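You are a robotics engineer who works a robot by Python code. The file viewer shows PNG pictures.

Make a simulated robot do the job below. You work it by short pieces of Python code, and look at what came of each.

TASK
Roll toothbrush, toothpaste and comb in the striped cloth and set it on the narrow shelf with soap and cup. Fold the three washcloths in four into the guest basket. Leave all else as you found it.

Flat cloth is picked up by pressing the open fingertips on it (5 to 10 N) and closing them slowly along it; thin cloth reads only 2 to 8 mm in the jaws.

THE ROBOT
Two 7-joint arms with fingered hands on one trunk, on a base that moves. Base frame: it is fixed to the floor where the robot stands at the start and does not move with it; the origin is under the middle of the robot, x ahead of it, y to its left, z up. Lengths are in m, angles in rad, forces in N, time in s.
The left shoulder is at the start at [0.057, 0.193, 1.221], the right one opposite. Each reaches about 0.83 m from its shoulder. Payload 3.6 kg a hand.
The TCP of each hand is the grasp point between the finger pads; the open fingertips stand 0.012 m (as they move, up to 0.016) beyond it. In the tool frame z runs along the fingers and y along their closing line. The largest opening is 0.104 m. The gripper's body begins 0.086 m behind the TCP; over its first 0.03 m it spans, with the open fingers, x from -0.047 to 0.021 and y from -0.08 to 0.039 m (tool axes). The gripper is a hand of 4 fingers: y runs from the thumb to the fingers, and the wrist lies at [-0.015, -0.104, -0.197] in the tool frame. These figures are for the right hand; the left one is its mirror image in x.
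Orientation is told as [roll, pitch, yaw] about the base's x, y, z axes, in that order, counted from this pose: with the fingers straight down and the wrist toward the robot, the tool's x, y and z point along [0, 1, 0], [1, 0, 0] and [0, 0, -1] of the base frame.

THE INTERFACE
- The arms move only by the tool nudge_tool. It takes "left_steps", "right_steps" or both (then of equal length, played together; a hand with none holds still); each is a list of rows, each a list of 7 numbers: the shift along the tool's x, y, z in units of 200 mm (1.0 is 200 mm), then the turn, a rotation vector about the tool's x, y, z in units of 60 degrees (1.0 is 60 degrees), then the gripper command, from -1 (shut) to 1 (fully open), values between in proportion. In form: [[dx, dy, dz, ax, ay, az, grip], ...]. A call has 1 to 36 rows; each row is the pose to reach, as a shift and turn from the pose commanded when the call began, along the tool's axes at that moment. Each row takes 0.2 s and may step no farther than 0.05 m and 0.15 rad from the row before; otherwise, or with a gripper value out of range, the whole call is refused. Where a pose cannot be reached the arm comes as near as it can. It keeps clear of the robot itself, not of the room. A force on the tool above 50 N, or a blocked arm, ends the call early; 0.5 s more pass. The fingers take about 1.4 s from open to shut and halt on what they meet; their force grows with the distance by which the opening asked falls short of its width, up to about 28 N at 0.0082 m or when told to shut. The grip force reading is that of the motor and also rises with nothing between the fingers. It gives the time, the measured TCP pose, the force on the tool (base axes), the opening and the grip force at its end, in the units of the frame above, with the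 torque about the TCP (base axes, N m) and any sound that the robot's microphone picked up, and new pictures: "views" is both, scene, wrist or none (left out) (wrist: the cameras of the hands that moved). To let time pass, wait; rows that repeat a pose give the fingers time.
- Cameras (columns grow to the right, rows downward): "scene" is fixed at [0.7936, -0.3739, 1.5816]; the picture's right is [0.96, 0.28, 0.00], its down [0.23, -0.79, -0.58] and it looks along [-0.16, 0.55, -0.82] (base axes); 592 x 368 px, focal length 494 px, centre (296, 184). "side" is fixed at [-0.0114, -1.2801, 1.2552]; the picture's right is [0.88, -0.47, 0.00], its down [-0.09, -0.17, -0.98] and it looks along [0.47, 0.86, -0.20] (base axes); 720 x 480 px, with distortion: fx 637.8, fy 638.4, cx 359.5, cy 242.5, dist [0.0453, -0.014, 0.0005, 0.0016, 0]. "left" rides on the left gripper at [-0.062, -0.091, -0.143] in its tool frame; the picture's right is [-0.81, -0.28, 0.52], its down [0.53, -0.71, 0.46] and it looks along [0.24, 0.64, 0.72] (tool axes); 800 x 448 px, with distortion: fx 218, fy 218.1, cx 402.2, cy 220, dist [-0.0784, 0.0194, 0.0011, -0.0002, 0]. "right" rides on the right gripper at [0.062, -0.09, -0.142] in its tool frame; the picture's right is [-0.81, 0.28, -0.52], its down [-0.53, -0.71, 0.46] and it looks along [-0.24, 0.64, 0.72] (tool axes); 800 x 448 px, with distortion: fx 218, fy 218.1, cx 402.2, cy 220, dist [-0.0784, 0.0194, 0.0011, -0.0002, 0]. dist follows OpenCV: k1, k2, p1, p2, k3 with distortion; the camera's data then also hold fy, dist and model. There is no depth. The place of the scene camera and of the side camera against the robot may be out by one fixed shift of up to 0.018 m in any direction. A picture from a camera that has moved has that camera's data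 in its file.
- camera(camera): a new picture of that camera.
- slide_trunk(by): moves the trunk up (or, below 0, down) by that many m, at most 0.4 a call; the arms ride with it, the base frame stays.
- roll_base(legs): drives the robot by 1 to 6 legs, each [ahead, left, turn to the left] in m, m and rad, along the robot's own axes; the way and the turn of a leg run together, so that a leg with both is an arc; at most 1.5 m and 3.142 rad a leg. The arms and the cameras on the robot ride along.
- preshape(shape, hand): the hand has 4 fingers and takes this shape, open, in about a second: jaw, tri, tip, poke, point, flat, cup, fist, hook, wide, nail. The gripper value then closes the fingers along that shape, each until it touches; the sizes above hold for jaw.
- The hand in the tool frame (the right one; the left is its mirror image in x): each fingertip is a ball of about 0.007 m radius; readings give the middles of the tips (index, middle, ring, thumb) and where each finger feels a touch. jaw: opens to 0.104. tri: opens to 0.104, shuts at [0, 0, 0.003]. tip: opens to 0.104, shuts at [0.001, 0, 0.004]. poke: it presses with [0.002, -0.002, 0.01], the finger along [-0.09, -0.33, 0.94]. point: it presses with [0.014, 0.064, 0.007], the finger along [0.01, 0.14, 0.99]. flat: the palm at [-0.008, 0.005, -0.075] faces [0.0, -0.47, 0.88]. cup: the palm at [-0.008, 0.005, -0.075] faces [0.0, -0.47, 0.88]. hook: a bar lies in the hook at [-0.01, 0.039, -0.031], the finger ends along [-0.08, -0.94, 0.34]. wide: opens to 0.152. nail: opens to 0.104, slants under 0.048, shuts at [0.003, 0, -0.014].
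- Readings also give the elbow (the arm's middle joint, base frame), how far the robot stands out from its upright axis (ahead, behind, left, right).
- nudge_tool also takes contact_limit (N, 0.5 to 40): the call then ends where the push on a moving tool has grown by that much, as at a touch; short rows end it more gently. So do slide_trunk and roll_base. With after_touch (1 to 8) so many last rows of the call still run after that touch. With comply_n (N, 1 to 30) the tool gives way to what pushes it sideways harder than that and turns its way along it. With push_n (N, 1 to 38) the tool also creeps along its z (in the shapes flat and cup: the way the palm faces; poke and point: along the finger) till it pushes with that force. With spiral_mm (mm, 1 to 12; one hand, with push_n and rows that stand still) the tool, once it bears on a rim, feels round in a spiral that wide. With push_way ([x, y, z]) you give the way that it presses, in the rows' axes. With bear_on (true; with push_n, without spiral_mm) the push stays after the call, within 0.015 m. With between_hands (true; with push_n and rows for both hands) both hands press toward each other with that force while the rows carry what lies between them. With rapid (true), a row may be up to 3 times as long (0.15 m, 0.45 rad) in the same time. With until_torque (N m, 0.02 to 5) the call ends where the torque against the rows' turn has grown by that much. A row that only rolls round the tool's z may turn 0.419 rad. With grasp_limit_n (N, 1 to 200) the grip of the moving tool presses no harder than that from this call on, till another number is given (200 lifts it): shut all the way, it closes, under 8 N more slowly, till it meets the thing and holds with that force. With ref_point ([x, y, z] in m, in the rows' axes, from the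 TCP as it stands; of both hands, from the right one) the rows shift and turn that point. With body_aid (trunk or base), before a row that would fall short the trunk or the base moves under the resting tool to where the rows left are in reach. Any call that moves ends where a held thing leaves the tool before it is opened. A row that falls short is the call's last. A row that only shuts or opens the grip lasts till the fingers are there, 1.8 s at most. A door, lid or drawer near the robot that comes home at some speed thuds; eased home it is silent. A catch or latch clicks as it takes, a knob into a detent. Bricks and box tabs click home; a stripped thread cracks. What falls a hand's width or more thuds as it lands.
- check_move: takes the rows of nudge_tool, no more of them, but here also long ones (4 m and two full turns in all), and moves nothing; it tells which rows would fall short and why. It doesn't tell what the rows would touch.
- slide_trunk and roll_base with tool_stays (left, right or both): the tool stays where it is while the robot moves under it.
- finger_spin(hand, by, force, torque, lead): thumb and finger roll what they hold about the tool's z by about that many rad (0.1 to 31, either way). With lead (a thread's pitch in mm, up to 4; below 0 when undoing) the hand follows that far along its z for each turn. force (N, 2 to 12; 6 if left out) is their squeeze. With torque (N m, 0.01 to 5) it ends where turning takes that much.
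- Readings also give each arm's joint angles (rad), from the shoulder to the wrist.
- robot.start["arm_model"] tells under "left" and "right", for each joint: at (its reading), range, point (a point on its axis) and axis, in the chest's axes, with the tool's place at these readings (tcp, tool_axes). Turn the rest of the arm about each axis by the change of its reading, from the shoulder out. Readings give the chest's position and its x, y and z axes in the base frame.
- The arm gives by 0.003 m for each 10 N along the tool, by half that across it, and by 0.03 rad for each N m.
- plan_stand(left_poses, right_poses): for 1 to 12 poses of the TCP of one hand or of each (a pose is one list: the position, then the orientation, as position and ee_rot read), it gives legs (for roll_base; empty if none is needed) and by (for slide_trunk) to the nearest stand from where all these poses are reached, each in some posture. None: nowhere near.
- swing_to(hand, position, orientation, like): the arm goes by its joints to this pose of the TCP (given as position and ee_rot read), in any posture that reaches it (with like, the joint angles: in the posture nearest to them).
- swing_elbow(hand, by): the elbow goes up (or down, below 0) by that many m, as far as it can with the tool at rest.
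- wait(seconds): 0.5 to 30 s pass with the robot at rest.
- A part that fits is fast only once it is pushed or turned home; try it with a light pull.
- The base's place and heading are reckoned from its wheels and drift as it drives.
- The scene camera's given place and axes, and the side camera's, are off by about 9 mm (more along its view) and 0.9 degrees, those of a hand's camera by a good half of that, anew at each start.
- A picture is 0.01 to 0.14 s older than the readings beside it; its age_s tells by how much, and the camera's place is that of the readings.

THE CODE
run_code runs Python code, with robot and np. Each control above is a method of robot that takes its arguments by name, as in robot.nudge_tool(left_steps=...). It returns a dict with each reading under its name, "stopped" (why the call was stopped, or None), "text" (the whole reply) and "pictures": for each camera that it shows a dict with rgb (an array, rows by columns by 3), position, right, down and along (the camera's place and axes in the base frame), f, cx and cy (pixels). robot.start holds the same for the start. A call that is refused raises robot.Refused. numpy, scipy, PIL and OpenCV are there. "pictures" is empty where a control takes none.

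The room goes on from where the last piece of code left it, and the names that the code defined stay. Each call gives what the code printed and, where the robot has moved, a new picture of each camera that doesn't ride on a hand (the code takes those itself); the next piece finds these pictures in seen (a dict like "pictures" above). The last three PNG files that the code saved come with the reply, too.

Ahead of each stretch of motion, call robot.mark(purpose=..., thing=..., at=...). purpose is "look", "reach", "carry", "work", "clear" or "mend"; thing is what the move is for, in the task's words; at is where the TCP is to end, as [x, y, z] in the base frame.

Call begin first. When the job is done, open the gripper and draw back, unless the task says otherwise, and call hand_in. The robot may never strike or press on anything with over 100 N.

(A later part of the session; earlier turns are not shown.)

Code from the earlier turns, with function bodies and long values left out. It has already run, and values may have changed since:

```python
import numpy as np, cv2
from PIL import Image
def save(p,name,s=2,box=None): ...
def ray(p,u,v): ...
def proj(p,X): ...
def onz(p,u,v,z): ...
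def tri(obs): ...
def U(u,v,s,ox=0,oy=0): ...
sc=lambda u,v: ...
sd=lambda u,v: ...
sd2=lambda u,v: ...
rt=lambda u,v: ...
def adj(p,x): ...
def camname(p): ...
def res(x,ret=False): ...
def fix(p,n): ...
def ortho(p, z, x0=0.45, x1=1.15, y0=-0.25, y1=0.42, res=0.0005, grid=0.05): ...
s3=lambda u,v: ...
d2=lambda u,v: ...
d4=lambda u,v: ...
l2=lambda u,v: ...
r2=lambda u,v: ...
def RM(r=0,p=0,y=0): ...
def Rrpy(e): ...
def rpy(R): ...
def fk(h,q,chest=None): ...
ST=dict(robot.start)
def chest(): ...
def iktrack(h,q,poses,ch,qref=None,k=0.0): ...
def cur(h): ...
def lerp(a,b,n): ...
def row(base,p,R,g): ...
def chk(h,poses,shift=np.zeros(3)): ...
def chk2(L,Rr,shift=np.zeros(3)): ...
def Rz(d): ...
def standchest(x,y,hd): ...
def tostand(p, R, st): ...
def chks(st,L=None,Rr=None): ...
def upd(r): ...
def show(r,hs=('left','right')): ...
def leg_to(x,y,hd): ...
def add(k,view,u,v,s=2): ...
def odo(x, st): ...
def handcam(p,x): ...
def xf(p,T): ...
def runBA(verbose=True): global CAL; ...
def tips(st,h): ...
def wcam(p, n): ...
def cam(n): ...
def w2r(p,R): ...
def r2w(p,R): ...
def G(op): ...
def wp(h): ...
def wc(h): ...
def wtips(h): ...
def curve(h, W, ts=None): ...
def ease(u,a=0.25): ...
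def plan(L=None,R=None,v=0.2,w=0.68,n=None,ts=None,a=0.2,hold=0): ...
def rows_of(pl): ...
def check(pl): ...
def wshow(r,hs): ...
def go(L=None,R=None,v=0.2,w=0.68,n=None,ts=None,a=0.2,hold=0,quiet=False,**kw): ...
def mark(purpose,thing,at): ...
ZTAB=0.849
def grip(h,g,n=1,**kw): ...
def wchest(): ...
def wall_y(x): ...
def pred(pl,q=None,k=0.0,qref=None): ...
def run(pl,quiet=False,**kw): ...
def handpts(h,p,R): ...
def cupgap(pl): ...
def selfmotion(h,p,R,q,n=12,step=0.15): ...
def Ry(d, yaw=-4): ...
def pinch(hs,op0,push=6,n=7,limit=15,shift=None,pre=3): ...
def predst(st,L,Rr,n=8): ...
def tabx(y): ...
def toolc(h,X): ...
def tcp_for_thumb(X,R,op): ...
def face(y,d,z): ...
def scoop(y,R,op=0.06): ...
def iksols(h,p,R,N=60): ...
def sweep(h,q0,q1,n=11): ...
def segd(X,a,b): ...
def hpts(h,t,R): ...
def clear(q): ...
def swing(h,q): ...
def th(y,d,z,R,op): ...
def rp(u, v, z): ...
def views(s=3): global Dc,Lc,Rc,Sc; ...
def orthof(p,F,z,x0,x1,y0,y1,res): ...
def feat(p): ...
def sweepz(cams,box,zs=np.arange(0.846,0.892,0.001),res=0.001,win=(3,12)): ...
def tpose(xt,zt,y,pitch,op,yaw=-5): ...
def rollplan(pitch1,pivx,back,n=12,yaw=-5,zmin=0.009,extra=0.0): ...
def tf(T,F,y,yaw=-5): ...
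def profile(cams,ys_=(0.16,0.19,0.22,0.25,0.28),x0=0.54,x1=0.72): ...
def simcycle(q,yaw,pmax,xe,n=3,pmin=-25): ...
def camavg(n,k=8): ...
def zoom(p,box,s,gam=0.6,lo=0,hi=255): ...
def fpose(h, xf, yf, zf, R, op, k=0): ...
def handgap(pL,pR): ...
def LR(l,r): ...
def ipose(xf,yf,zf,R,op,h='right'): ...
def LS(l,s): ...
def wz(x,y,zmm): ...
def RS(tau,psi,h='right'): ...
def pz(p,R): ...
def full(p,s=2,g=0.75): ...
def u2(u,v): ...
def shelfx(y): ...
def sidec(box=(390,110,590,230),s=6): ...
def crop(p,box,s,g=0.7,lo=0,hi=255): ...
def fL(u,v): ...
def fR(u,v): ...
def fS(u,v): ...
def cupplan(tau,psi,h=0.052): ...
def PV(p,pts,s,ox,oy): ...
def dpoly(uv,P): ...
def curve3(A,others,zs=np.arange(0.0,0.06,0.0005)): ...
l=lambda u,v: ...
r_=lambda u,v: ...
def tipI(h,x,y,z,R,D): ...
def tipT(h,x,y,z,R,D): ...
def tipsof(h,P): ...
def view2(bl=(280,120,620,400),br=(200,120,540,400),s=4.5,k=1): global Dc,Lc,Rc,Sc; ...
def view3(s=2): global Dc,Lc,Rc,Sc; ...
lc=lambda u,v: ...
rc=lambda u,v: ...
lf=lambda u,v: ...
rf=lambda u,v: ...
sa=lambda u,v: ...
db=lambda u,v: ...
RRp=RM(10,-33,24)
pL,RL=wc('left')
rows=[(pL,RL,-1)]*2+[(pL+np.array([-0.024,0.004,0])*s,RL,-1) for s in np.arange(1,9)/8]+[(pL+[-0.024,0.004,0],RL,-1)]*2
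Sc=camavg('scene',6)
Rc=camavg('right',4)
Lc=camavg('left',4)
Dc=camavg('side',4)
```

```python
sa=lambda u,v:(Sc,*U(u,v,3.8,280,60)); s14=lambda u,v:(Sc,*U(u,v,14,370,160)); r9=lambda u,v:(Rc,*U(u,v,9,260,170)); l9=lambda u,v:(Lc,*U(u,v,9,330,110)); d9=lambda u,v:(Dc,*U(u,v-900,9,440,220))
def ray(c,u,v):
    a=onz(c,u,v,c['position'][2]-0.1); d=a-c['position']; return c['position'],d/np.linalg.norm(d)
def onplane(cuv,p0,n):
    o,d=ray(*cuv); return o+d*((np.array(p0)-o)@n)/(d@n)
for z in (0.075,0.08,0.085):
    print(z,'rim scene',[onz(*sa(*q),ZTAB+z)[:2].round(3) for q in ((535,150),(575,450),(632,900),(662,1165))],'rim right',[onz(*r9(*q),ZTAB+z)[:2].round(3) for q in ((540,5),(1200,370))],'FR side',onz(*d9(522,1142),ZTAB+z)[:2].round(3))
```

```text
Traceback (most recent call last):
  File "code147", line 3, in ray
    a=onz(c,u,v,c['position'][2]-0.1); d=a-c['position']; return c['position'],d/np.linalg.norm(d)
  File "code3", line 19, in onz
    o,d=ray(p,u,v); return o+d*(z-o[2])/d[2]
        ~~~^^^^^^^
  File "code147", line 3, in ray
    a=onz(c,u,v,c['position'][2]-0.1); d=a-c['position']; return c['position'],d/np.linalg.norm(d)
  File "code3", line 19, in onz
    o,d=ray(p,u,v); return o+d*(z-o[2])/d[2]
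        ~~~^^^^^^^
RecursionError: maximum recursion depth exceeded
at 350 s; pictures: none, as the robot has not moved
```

```python
import time, linecache
src=''.join(linecache.getlines('code3'))
exec(src[:src.index('def proj')])
import inspect
for fn in [view3,view2,crop,plan,run,go,wshow,tipI,tipT,tipsof,pred,check,handgap,mark,grip,pinch,RM,RS,G,ortho,leg_to]:
    try:
        c=fn.__code__
        lines=linecache.getlines(c.co_filename)
        print(''.join(inspect.getblock(lines[c.co_firstlineno-1:])))
    except Exception as e: print(fn,e)
```

```text
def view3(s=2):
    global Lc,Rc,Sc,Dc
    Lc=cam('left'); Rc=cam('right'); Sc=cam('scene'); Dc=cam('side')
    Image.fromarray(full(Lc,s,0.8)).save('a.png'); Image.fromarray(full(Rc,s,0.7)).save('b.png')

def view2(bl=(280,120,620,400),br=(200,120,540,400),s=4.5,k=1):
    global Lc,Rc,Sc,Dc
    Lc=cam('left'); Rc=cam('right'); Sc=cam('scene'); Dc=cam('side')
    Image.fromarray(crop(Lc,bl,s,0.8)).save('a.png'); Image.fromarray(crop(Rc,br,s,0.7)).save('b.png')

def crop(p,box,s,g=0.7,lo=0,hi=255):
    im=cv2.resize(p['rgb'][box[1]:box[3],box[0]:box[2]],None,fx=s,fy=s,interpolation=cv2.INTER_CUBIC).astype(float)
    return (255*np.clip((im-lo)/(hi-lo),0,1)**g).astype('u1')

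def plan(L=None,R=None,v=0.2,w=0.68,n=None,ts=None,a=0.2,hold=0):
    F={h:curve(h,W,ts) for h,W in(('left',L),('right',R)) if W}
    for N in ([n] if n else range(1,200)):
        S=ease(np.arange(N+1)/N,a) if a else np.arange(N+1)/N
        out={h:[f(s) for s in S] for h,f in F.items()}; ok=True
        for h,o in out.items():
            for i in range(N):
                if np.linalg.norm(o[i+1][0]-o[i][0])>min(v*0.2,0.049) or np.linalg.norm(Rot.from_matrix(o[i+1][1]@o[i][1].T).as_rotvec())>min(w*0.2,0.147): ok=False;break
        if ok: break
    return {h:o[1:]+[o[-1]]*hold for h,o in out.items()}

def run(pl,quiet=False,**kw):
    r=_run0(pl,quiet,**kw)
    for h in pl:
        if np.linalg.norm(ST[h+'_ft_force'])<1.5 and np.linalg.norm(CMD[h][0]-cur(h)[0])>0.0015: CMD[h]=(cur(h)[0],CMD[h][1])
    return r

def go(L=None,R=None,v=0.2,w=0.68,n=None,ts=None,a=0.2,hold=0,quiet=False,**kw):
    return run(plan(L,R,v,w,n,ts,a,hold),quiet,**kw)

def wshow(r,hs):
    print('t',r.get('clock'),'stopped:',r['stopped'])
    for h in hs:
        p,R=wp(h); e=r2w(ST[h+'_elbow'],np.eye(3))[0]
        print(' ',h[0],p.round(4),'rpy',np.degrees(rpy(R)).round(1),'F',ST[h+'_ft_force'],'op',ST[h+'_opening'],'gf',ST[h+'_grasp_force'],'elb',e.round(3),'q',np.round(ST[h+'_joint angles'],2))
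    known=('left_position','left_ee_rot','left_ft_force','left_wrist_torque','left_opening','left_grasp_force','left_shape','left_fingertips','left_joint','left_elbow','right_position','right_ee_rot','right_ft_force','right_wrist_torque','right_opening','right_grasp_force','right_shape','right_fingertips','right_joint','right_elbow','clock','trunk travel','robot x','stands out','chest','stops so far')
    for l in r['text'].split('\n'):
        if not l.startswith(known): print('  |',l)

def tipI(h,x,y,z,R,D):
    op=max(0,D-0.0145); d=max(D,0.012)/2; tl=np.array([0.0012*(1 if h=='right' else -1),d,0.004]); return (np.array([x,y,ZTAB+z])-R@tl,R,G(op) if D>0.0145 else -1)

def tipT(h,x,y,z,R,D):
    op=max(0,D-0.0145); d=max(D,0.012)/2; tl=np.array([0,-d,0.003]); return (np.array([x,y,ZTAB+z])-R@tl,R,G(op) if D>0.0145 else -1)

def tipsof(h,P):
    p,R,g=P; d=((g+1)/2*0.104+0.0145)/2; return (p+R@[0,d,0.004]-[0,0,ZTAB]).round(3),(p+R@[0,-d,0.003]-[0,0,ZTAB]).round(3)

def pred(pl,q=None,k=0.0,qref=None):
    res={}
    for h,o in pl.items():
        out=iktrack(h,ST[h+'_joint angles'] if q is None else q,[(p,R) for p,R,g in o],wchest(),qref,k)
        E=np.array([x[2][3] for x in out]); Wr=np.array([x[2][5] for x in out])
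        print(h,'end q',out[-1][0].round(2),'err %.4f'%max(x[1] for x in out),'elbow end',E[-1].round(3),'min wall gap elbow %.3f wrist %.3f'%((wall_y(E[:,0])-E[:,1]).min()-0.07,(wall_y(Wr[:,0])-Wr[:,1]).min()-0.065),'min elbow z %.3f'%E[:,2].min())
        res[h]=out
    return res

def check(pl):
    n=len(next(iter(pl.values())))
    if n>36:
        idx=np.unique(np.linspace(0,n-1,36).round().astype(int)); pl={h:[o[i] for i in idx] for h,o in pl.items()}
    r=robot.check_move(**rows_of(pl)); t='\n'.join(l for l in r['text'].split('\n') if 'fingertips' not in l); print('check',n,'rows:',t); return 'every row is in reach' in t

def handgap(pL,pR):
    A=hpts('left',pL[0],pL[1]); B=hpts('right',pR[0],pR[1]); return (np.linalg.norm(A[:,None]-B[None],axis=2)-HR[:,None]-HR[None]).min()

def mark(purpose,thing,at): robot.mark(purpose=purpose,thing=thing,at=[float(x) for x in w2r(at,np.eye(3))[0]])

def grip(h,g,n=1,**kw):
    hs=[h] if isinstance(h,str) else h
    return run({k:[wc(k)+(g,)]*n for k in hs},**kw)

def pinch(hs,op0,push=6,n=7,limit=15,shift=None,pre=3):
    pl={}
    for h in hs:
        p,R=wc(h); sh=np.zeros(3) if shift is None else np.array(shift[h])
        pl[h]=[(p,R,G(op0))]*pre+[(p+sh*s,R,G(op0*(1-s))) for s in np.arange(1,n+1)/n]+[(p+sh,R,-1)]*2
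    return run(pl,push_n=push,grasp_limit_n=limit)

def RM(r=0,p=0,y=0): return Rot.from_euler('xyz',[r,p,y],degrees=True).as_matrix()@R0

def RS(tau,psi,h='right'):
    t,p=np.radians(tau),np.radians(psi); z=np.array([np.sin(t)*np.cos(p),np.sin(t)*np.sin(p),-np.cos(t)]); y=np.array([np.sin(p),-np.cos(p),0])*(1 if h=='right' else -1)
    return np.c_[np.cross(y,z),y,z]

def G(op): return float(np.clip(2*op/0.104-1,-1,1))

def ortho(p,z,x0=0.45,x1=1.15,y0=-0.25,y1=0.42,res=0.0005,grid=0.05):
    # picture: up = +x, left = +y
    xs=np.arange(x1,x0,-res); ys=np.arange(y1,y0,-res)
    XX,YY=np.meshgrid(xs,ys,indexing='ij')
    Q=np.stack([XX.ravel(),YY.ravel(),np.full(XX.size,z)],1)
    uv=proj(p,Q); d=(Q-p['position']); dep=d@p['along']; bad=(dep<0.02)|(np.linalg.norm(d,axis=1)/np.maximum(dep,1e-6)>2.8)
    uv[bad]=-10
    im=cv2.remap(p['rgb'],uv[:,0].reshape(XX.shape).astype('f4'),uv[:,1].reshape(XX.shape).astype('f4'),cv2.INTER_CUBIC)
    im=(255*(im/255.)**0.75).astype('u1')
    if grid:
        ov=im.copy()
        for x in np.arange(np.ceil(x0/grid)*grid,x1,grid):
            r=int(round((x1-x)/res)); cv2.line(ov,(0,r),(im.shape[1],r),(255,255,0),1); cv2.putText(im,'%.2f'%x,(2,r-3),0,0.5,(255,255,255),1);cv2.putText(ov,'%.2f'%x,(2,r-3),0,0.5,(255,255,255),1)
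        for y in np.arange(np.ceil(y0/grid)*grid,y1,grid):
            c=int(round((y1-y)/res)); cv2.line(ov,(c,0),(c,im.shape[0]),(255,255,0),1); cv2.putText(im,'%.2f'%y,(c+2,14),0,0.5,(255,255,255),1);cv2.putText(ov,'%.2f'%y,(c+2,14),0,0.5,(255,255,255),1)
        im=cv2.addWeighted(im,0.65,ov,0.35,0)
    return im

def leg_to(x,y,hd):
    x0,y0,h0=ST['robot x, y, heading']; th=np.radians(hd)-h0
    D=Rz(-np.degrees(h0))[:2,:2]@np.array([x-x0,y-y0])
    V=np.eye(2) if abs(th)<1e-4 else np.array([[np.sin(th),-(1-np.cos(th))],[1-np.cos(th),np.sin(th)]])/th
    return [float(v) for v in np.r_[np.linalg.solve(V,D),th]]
at 350 s; pictures: none, as the robot has not moved
```

```python
view3()
A=crop(Sc,(280,60,560,368),3.8,0.8); B=crop(Dc,(290,170,556,310),4,0.8)
w=max(A.shape[1],B.shape[1]); pad=lambda im:np.pad(im,((0,0),(0,w-im.shape[1]),(0,0)))
Image.fromarray(np.vstack([pad(A),pad(B)])).save('c.png')
for h in('left','right'): print(h,wp(h)[0].round(4),np.degrees(rpy(wp(h)[1])).round(1),ST[h+'_ft_force'])
```

```text
left [0.7736 0.1433 0.8641] [ -5.8   6.5 -25.7] [12.5, -1.5, 17.0]
right [0.8813 0.0389 0.8933] [ 10.3 -33.3  24.3] [-7.5, 0.0, 1.2]
at 350 s; pictures: a.png, b.png, c.png
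```

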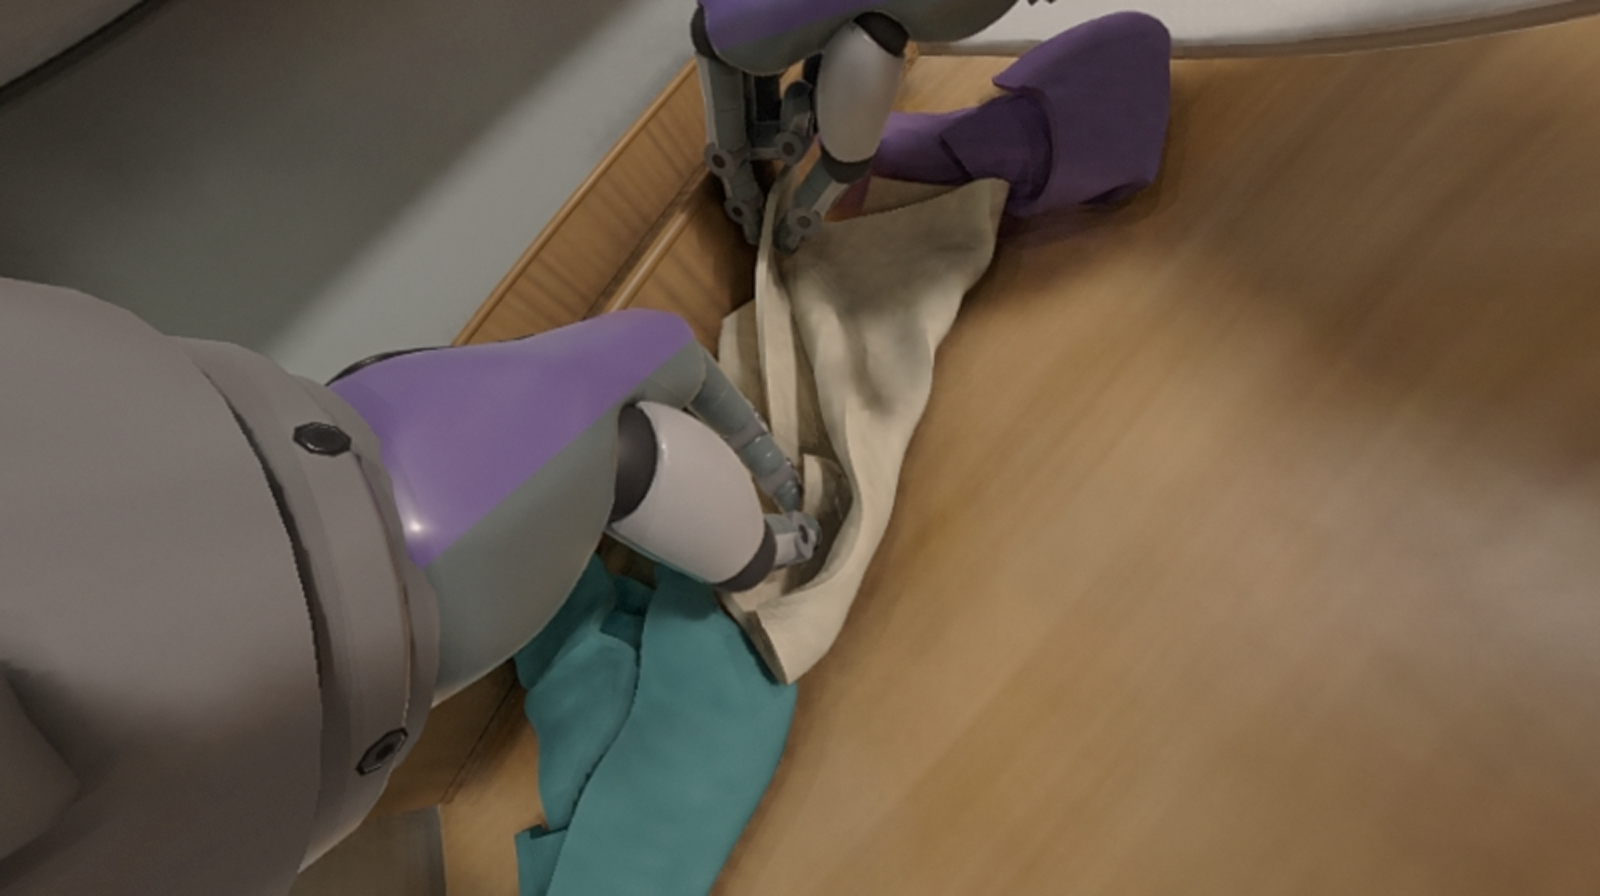

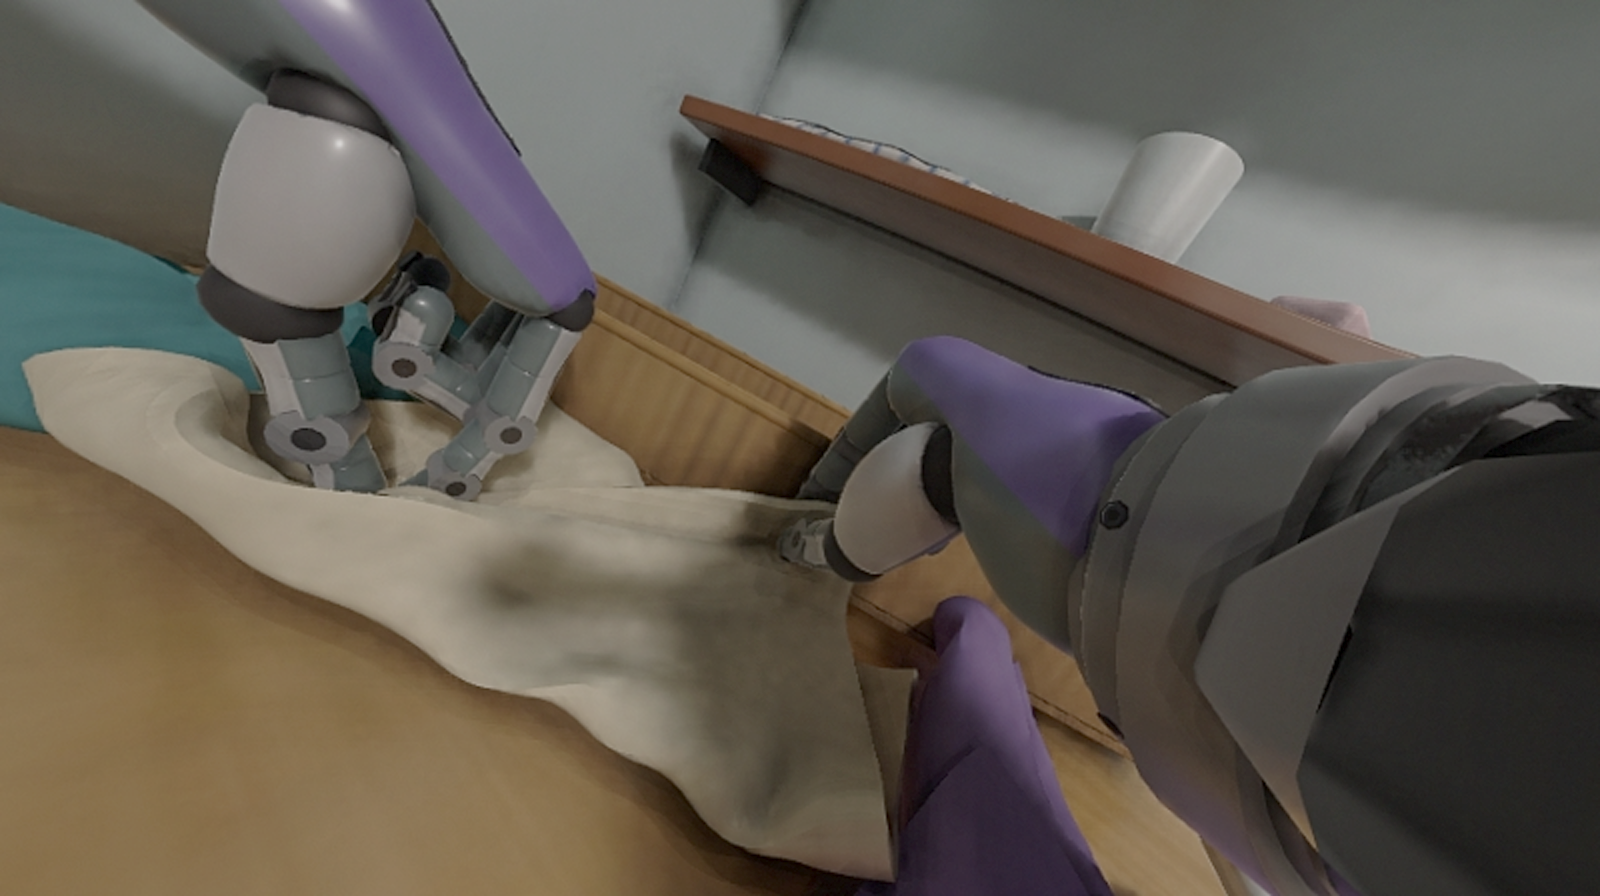

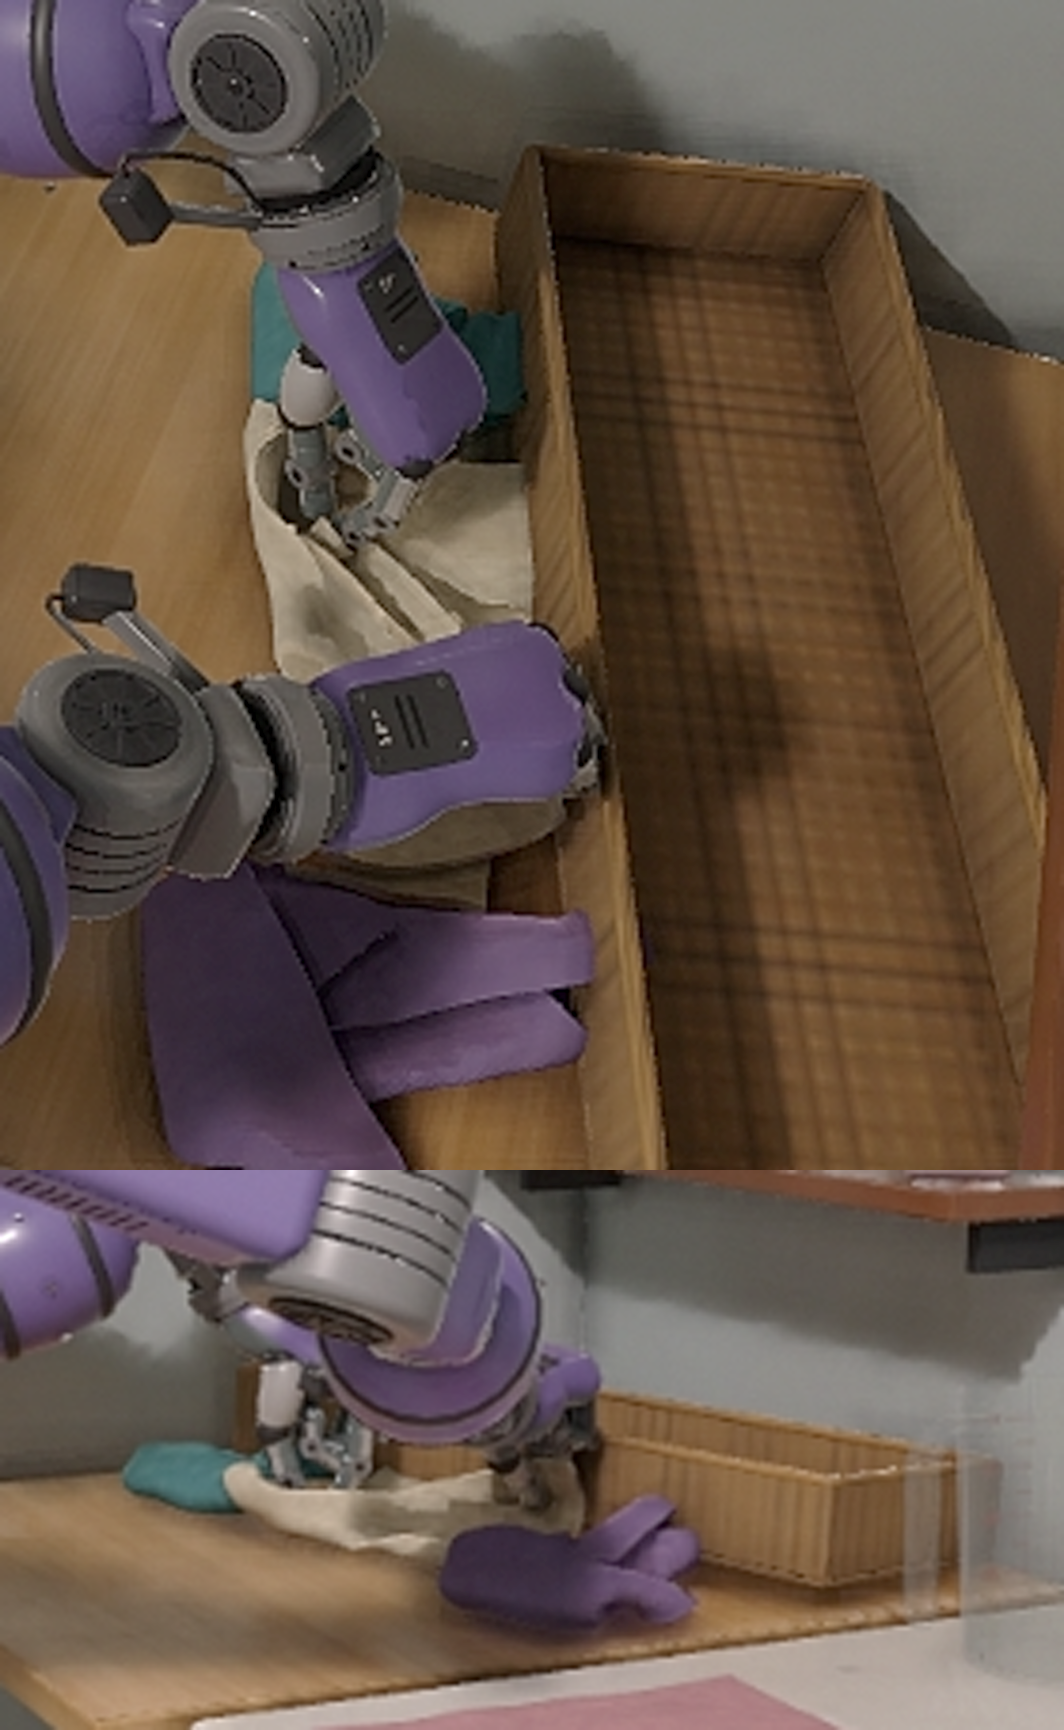

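```python
Ra=camavg('right',4); La=camavg('left',4); Sa=camavg('scene',6)
Image.fromarray(crop(Ra,(240,170,420,280),8,0.7,0,200)).save('a.png')
Image.fromarray(crop(La,(300,70,460,250),6,0.7,0,200)).save('b.png')
Image.fromarray(crop(Sa,(370,120,480,360),6,0.7,0,200)).save('c.png')
```

```text
at 350 s; pictures: a.png, b.png, c.png
```

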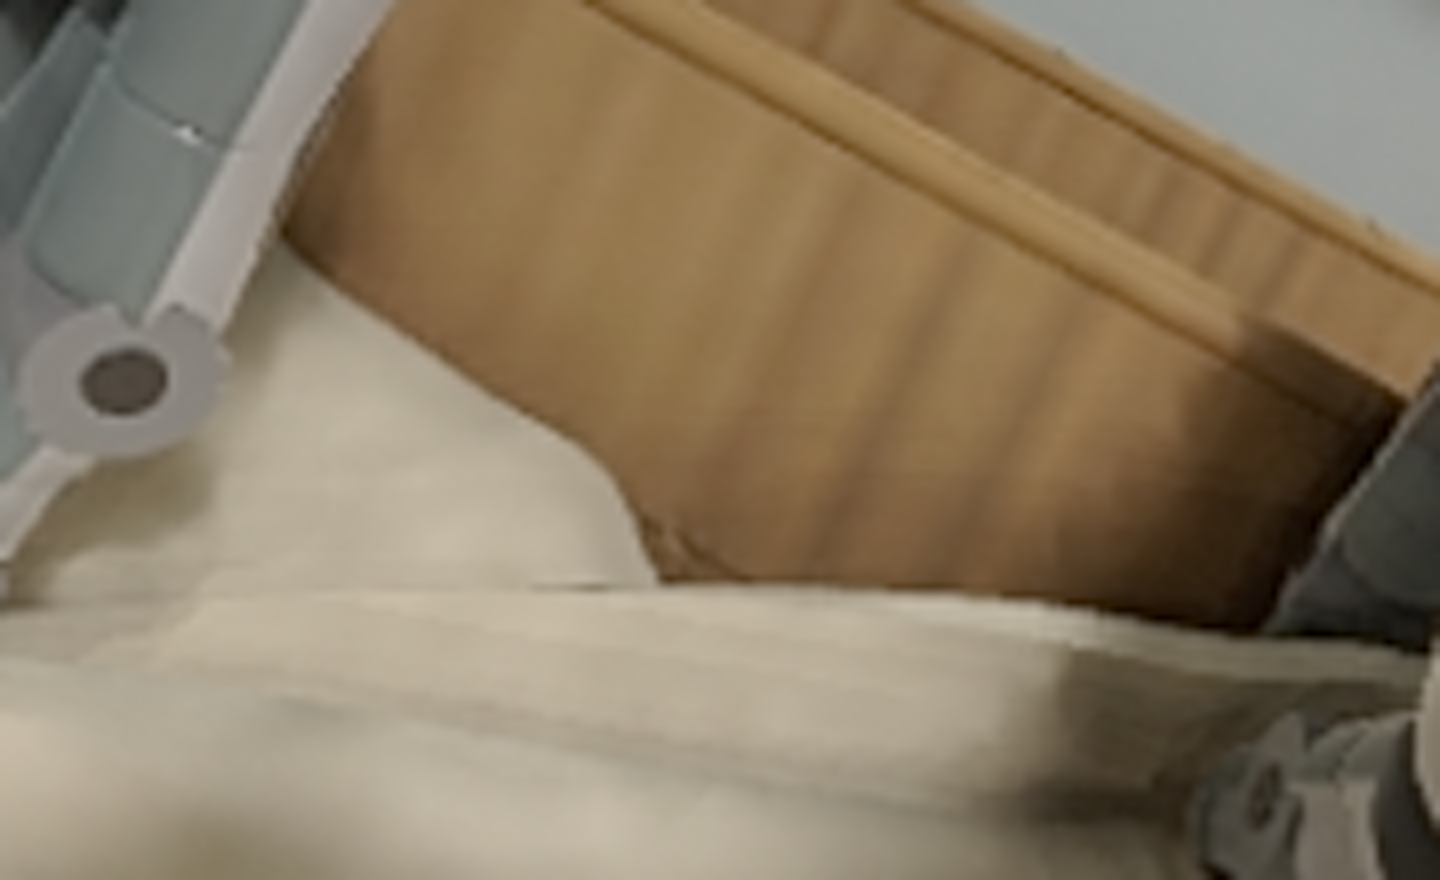

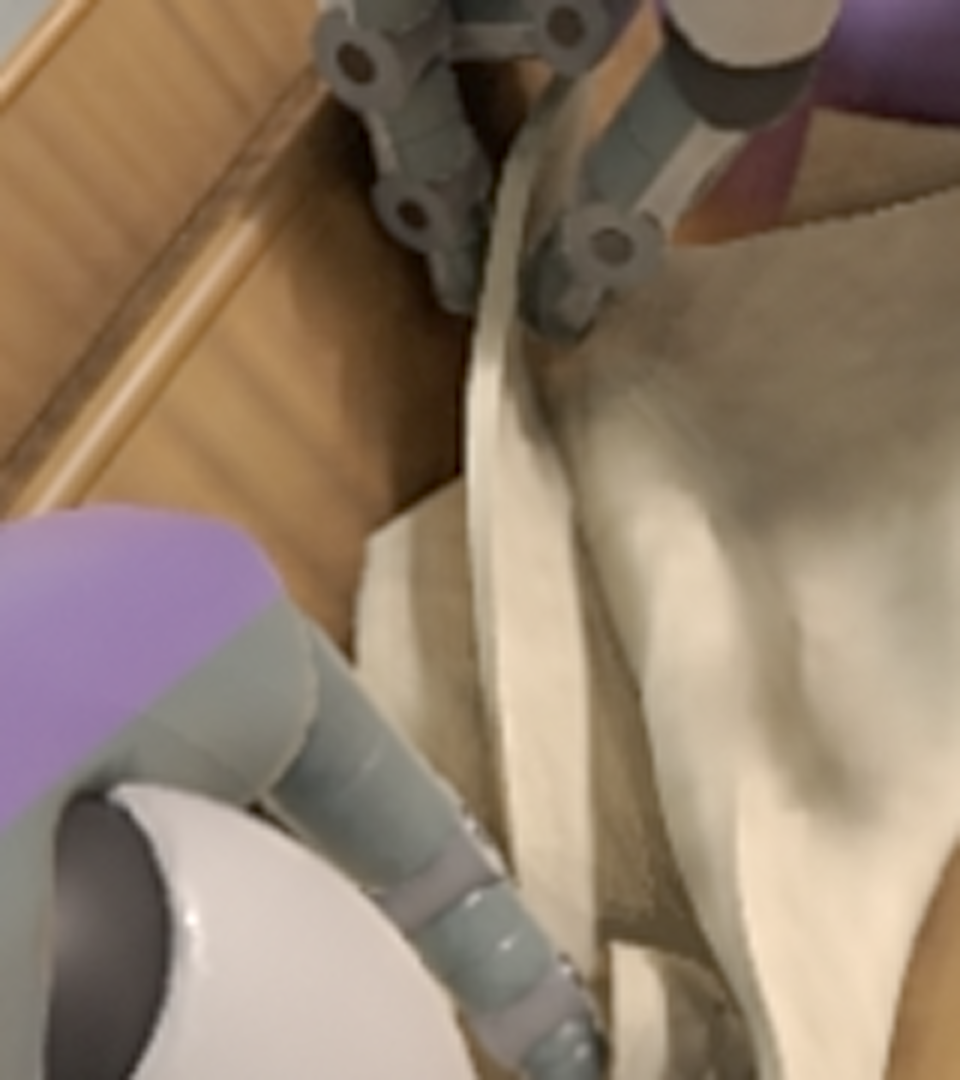

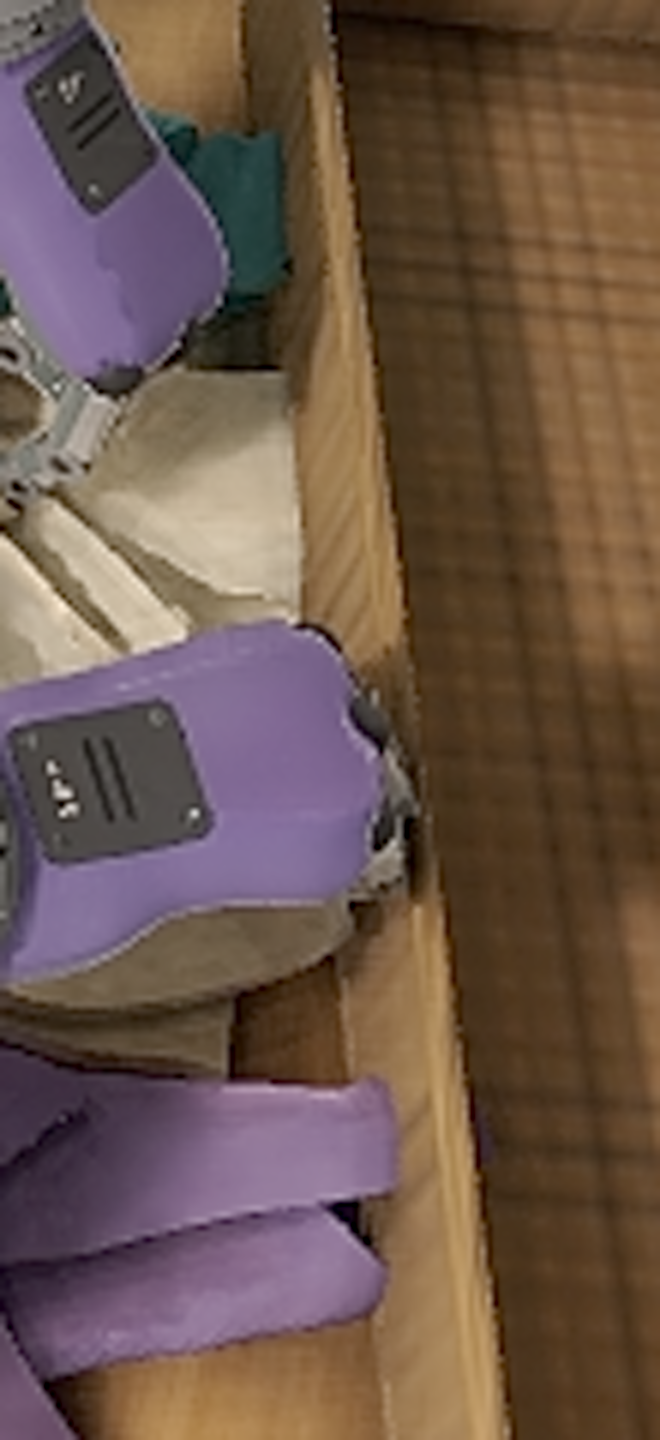

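```python
for n in ('W0','W1','W2'):
    w=globals()[n]; print(n,type(w), list(w.keys()) if isinstance(w,dict) else len(w))
def camsof(w): return list(w.values()) if isinstance(w,dict) else list(w)
for n in ('W0','W1','W2'):
    for c in camsof(globals()[n]):
        if isinstance(c,dict) and 'rgb' in c: print(n,c['rgb'].shape,np.round(c['position'],3))
```

```text
W0 <class 'dict'> ['L', 'R', 'S', 'D']
W1 <class 'dict'> ['L', 'R', 'S', 'D']
W2 <class 'dict'> ['L', 'R', 'S', 'D']
W0 (448, 800, 3) [0.677 0.061 1.159]
W0 (448, 800, 3) [ 0.683 -0.141  1.216]
W0 (368, 592, 3) [ 0.794 -0.358  1.579]
W0 (480, 720, 3) [-0.007 -1.265  1.233]
W1 (448, 800, 3) [0.733 0.133 1.091]
W1 (448, 800, 3) [0.473 0.034 1.042]
W1 (368, 592, 3) [ 0.794 -0.358  1.579]
W1 (480, 720, 3) [-0.007 -1.265  1.233]
W2 (448, 800, 3) [0.733 0.133 1.091]
W2 (448, 800, 3) [ 0.742 -0.061  1.131]
W2 (368, 592, 3) [ 0.794 -0.358  1.579]
W2 (480, 720, 3) [-0.007 -1.265  1.233]
at 350 s; pictures: none, as the robot has not moved
```

```python
def around(c,X,hw,hh,s,g=0.7,hi=220):
    u,v=proj(c,X)[0]; H,W=c['rgb'].shape[:2]
    u=int(np.clip(u,hw,W-hw)); v=int(np.clip(v,hh,H-hh))
    return crop(c,(u-hw,v-hh,u+hw,v+hh),s,g,0,hi),(u-hw,v-hh)
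X=[0.87,0.11,0.875]
for n,f in (('W0','a.png'),('W1','b.png'),('W2','c.png')):
    w=globals()[n]; ims=[]
    for k in 'LRS':
        im,o=around(w[k],X,70,55,5); ims.append(im); print(n,k,o)
    im,o=around(w['D'],X,70,55,5); ims.append(im)
    Image.fromarray(np.vstack([np.hstack(ims[:2]),np.hstack(ims[2:])])).save(f)
```

```text
W0 L (394, 260)
W0 R (187, 277)
W0 S (348, 163)
W1 L (439, 211)
W1 R (200, 184)
W1 S (348, 163)
W2 L (439, 211)
W2 R (210, 199)
W2 S (348, 163)
at 350 s; pictures: a.png, b.png, c.png
```

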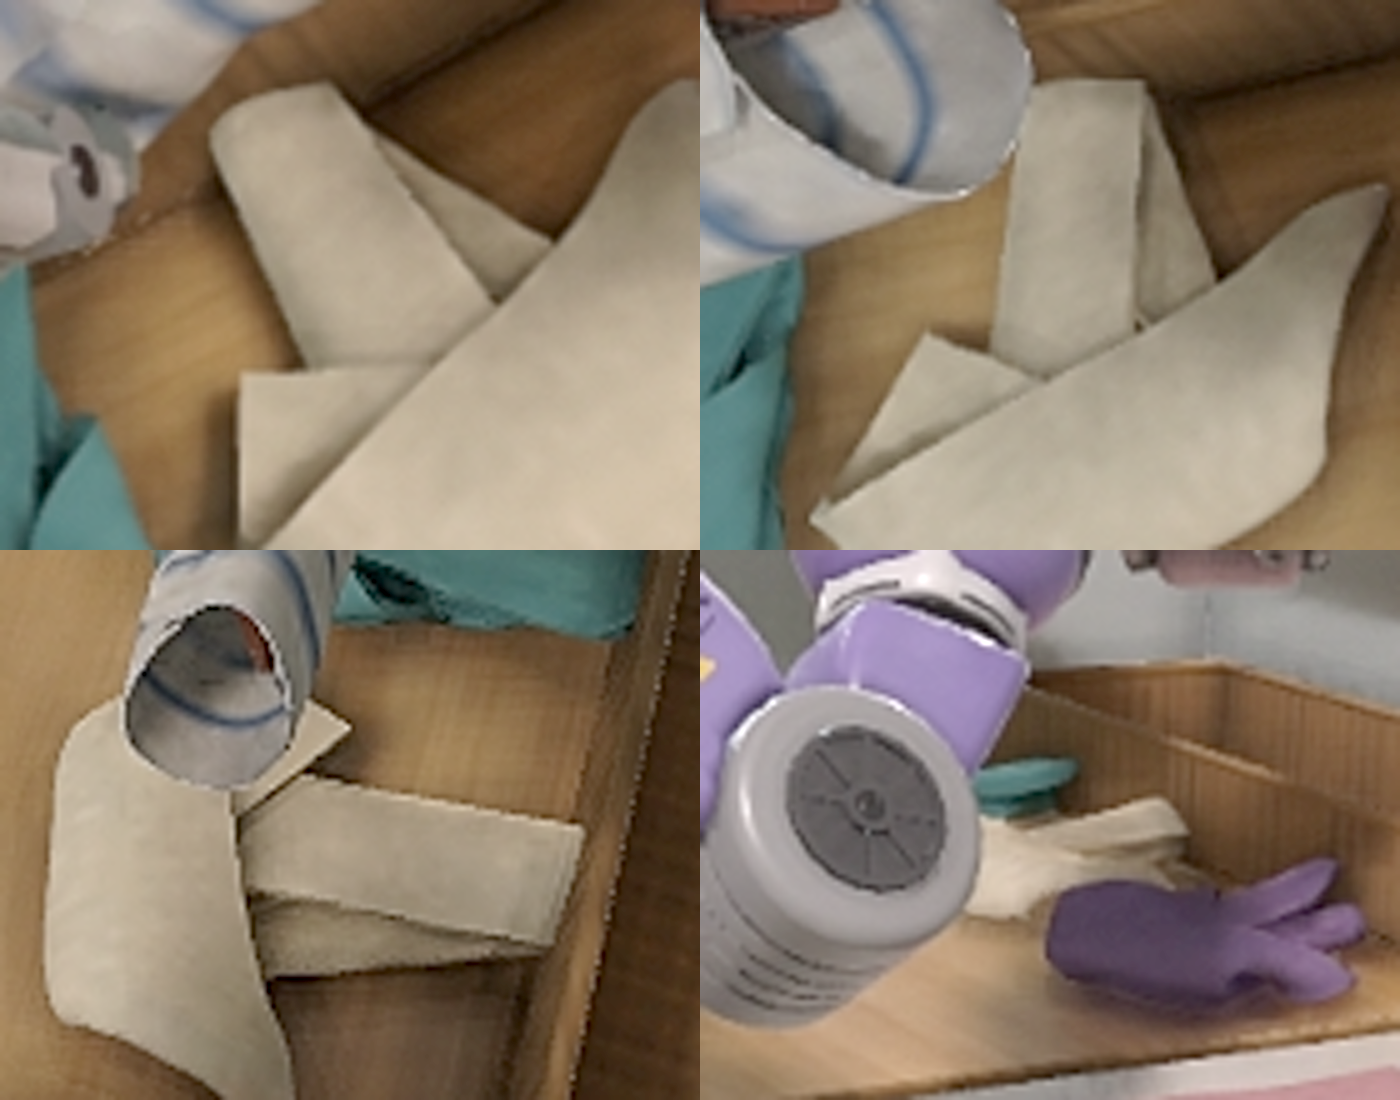

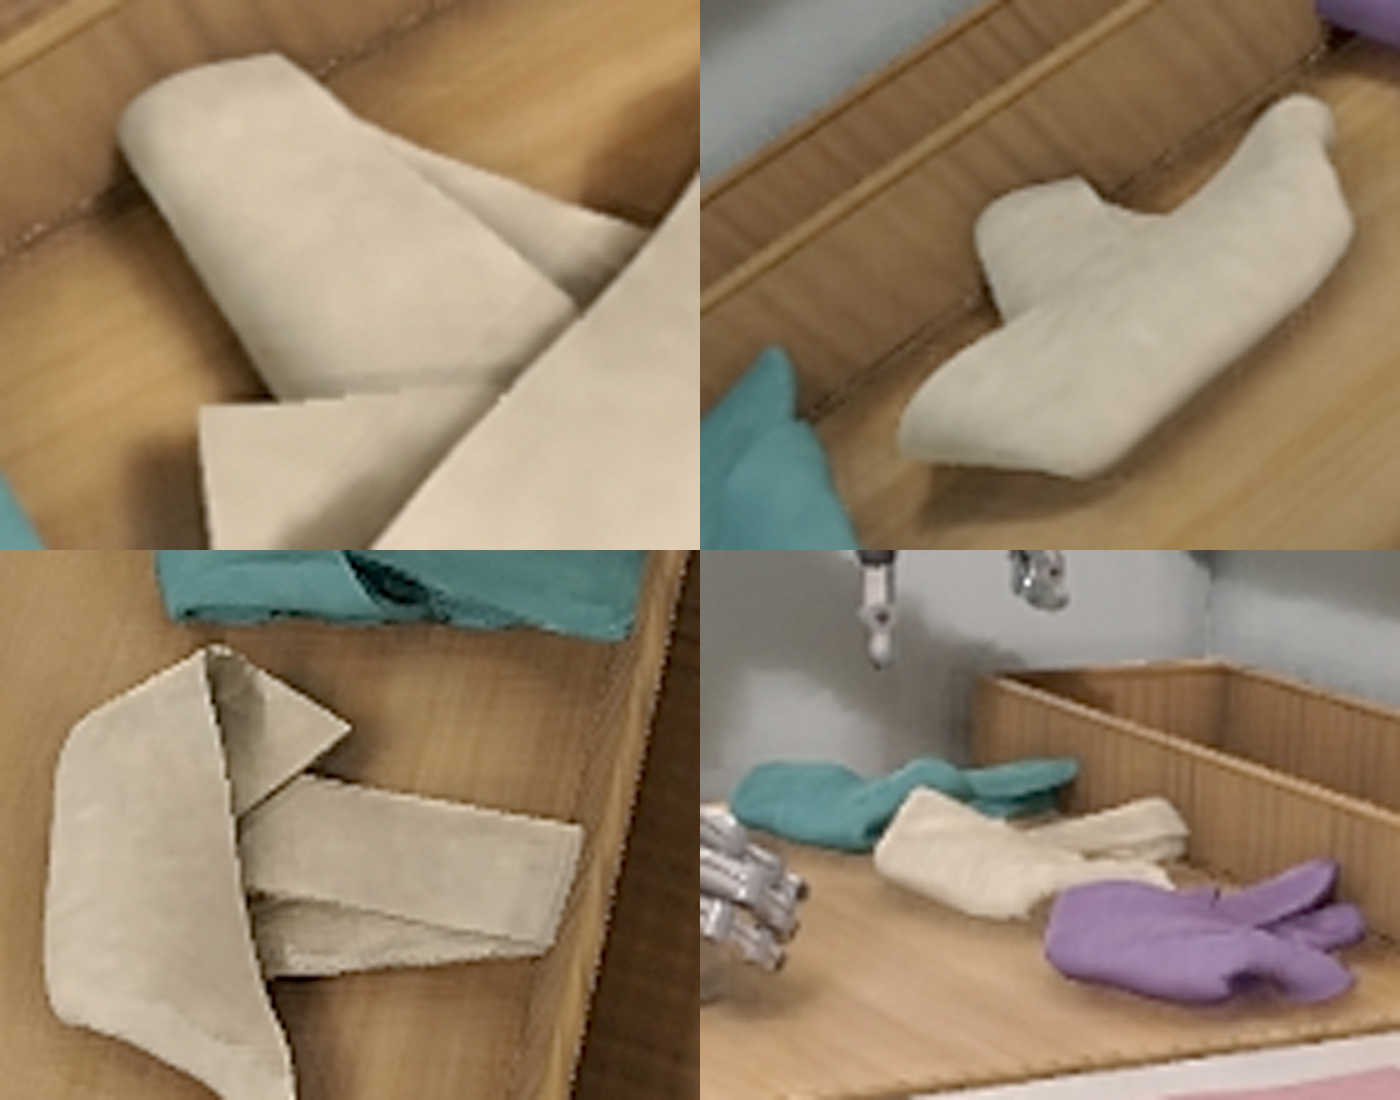

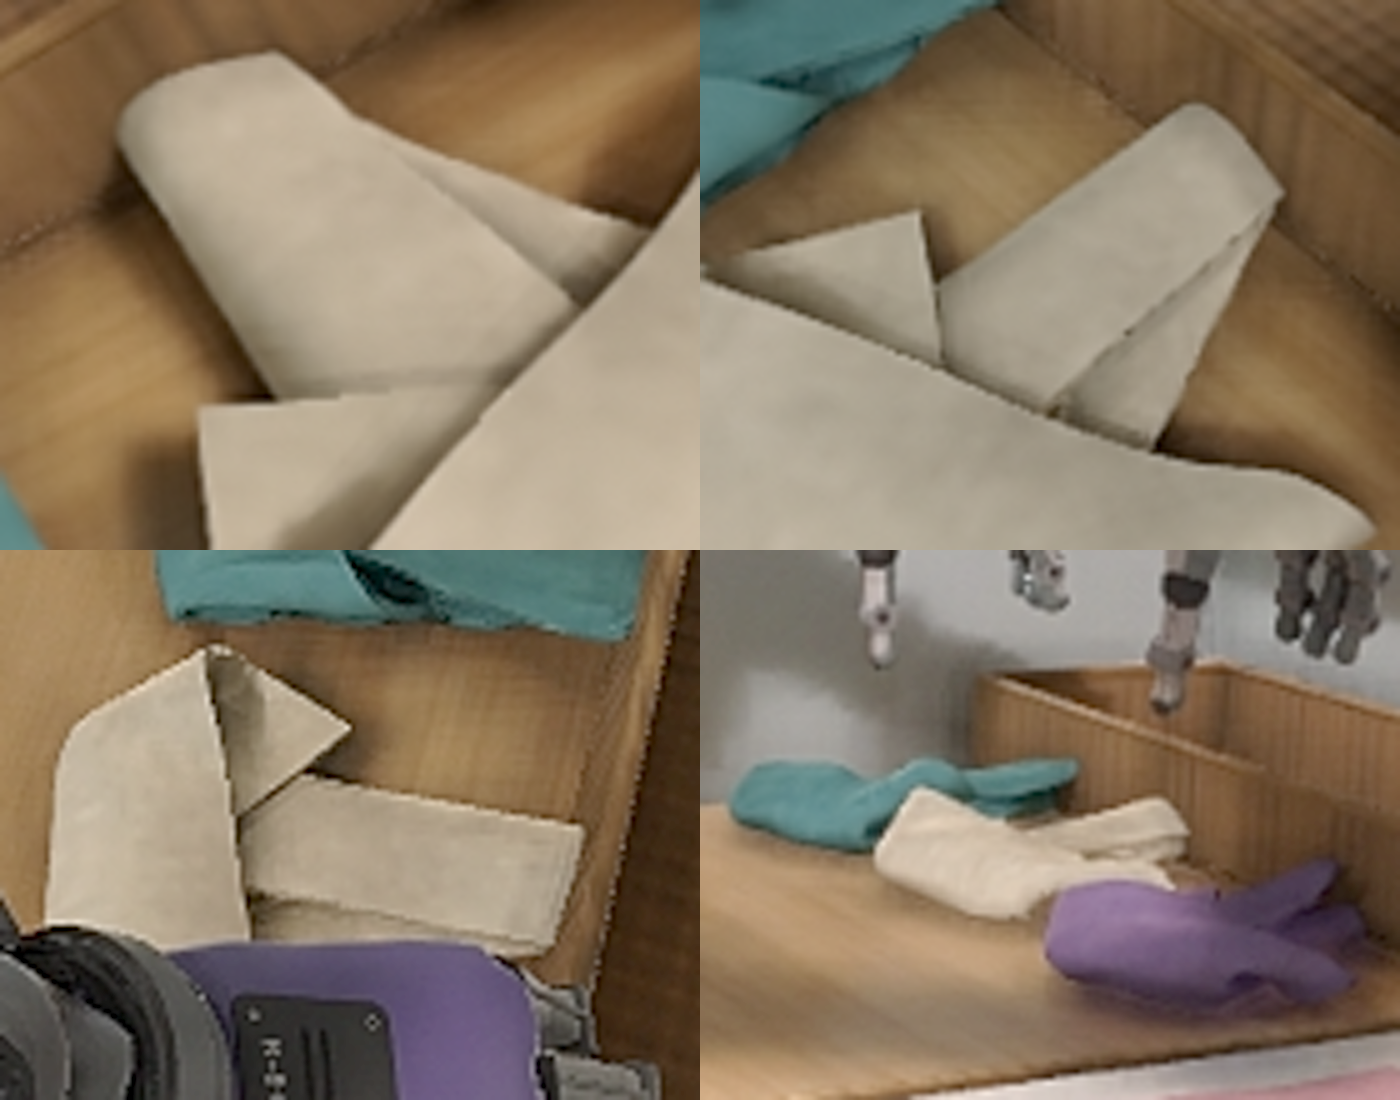

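```python
rR=lambda u,v:(Ra,)+U(u,v,8,240,170)
rL=lambda u,v:(La,)+U(u,v,6,300,70)
rS=lambda u,v:(Sa,)+U(u,v,6,370,120)
for a in [(590,450),(610,480),(640,540),(660,580),(500,395)]:
    print(a,tri([rR(*a),rL(370,540)]))
print('corner',tri([rR(285,235),rS(293,372)]))
# basket rim corners in the scene picture and side picture
cS=lambda u,v:(Sc,)+U(u,v,3.8,280,60)
cD=lambda u,v:(Dc,)+U(u,v-1170,4,290,170)
print('FL rim',tri([cS(535,150),cD(245,1368)]))
print('BL rim z.915',onz(*cS(875,180),0.915))
print('FR rim',onz(*cD(835,1475),0.93))
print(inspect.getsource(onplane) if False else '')
Image.fromarray(full(Sa,3,0.8)).save('a.png'); Image.fromarray(crop(camavg('side',5),(330,215,560,295),7,0.8)).save('b.png')
```

```text
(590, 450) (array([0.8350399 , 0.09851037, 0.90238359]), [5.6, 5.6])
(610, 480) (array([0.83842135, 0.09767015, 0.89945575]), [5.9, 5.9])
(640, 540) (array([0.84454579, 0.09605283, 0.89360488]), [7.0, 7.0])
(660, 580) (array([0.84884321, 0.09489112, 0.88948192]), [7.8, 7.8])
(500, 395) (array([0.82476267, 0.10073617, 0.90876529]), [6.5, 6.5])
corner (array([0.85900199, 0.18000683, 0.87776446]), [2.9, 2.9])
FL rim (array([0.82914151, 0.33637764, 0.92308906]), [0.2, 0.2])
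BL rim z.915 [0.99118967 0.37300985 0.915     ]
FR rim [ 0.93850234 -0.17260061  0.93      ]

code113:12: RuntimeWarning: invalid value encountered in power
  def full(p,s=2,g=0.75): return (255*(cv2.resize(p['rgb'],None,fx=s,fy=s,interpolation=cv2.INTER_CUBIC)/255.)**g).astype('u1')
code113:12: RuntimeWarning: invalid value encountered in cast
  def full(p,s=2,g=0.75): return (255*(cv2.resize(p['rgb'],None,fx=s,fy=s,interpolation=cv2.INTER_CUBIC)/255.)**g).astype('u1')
at 350 s; pictures: a.png, b.png
```

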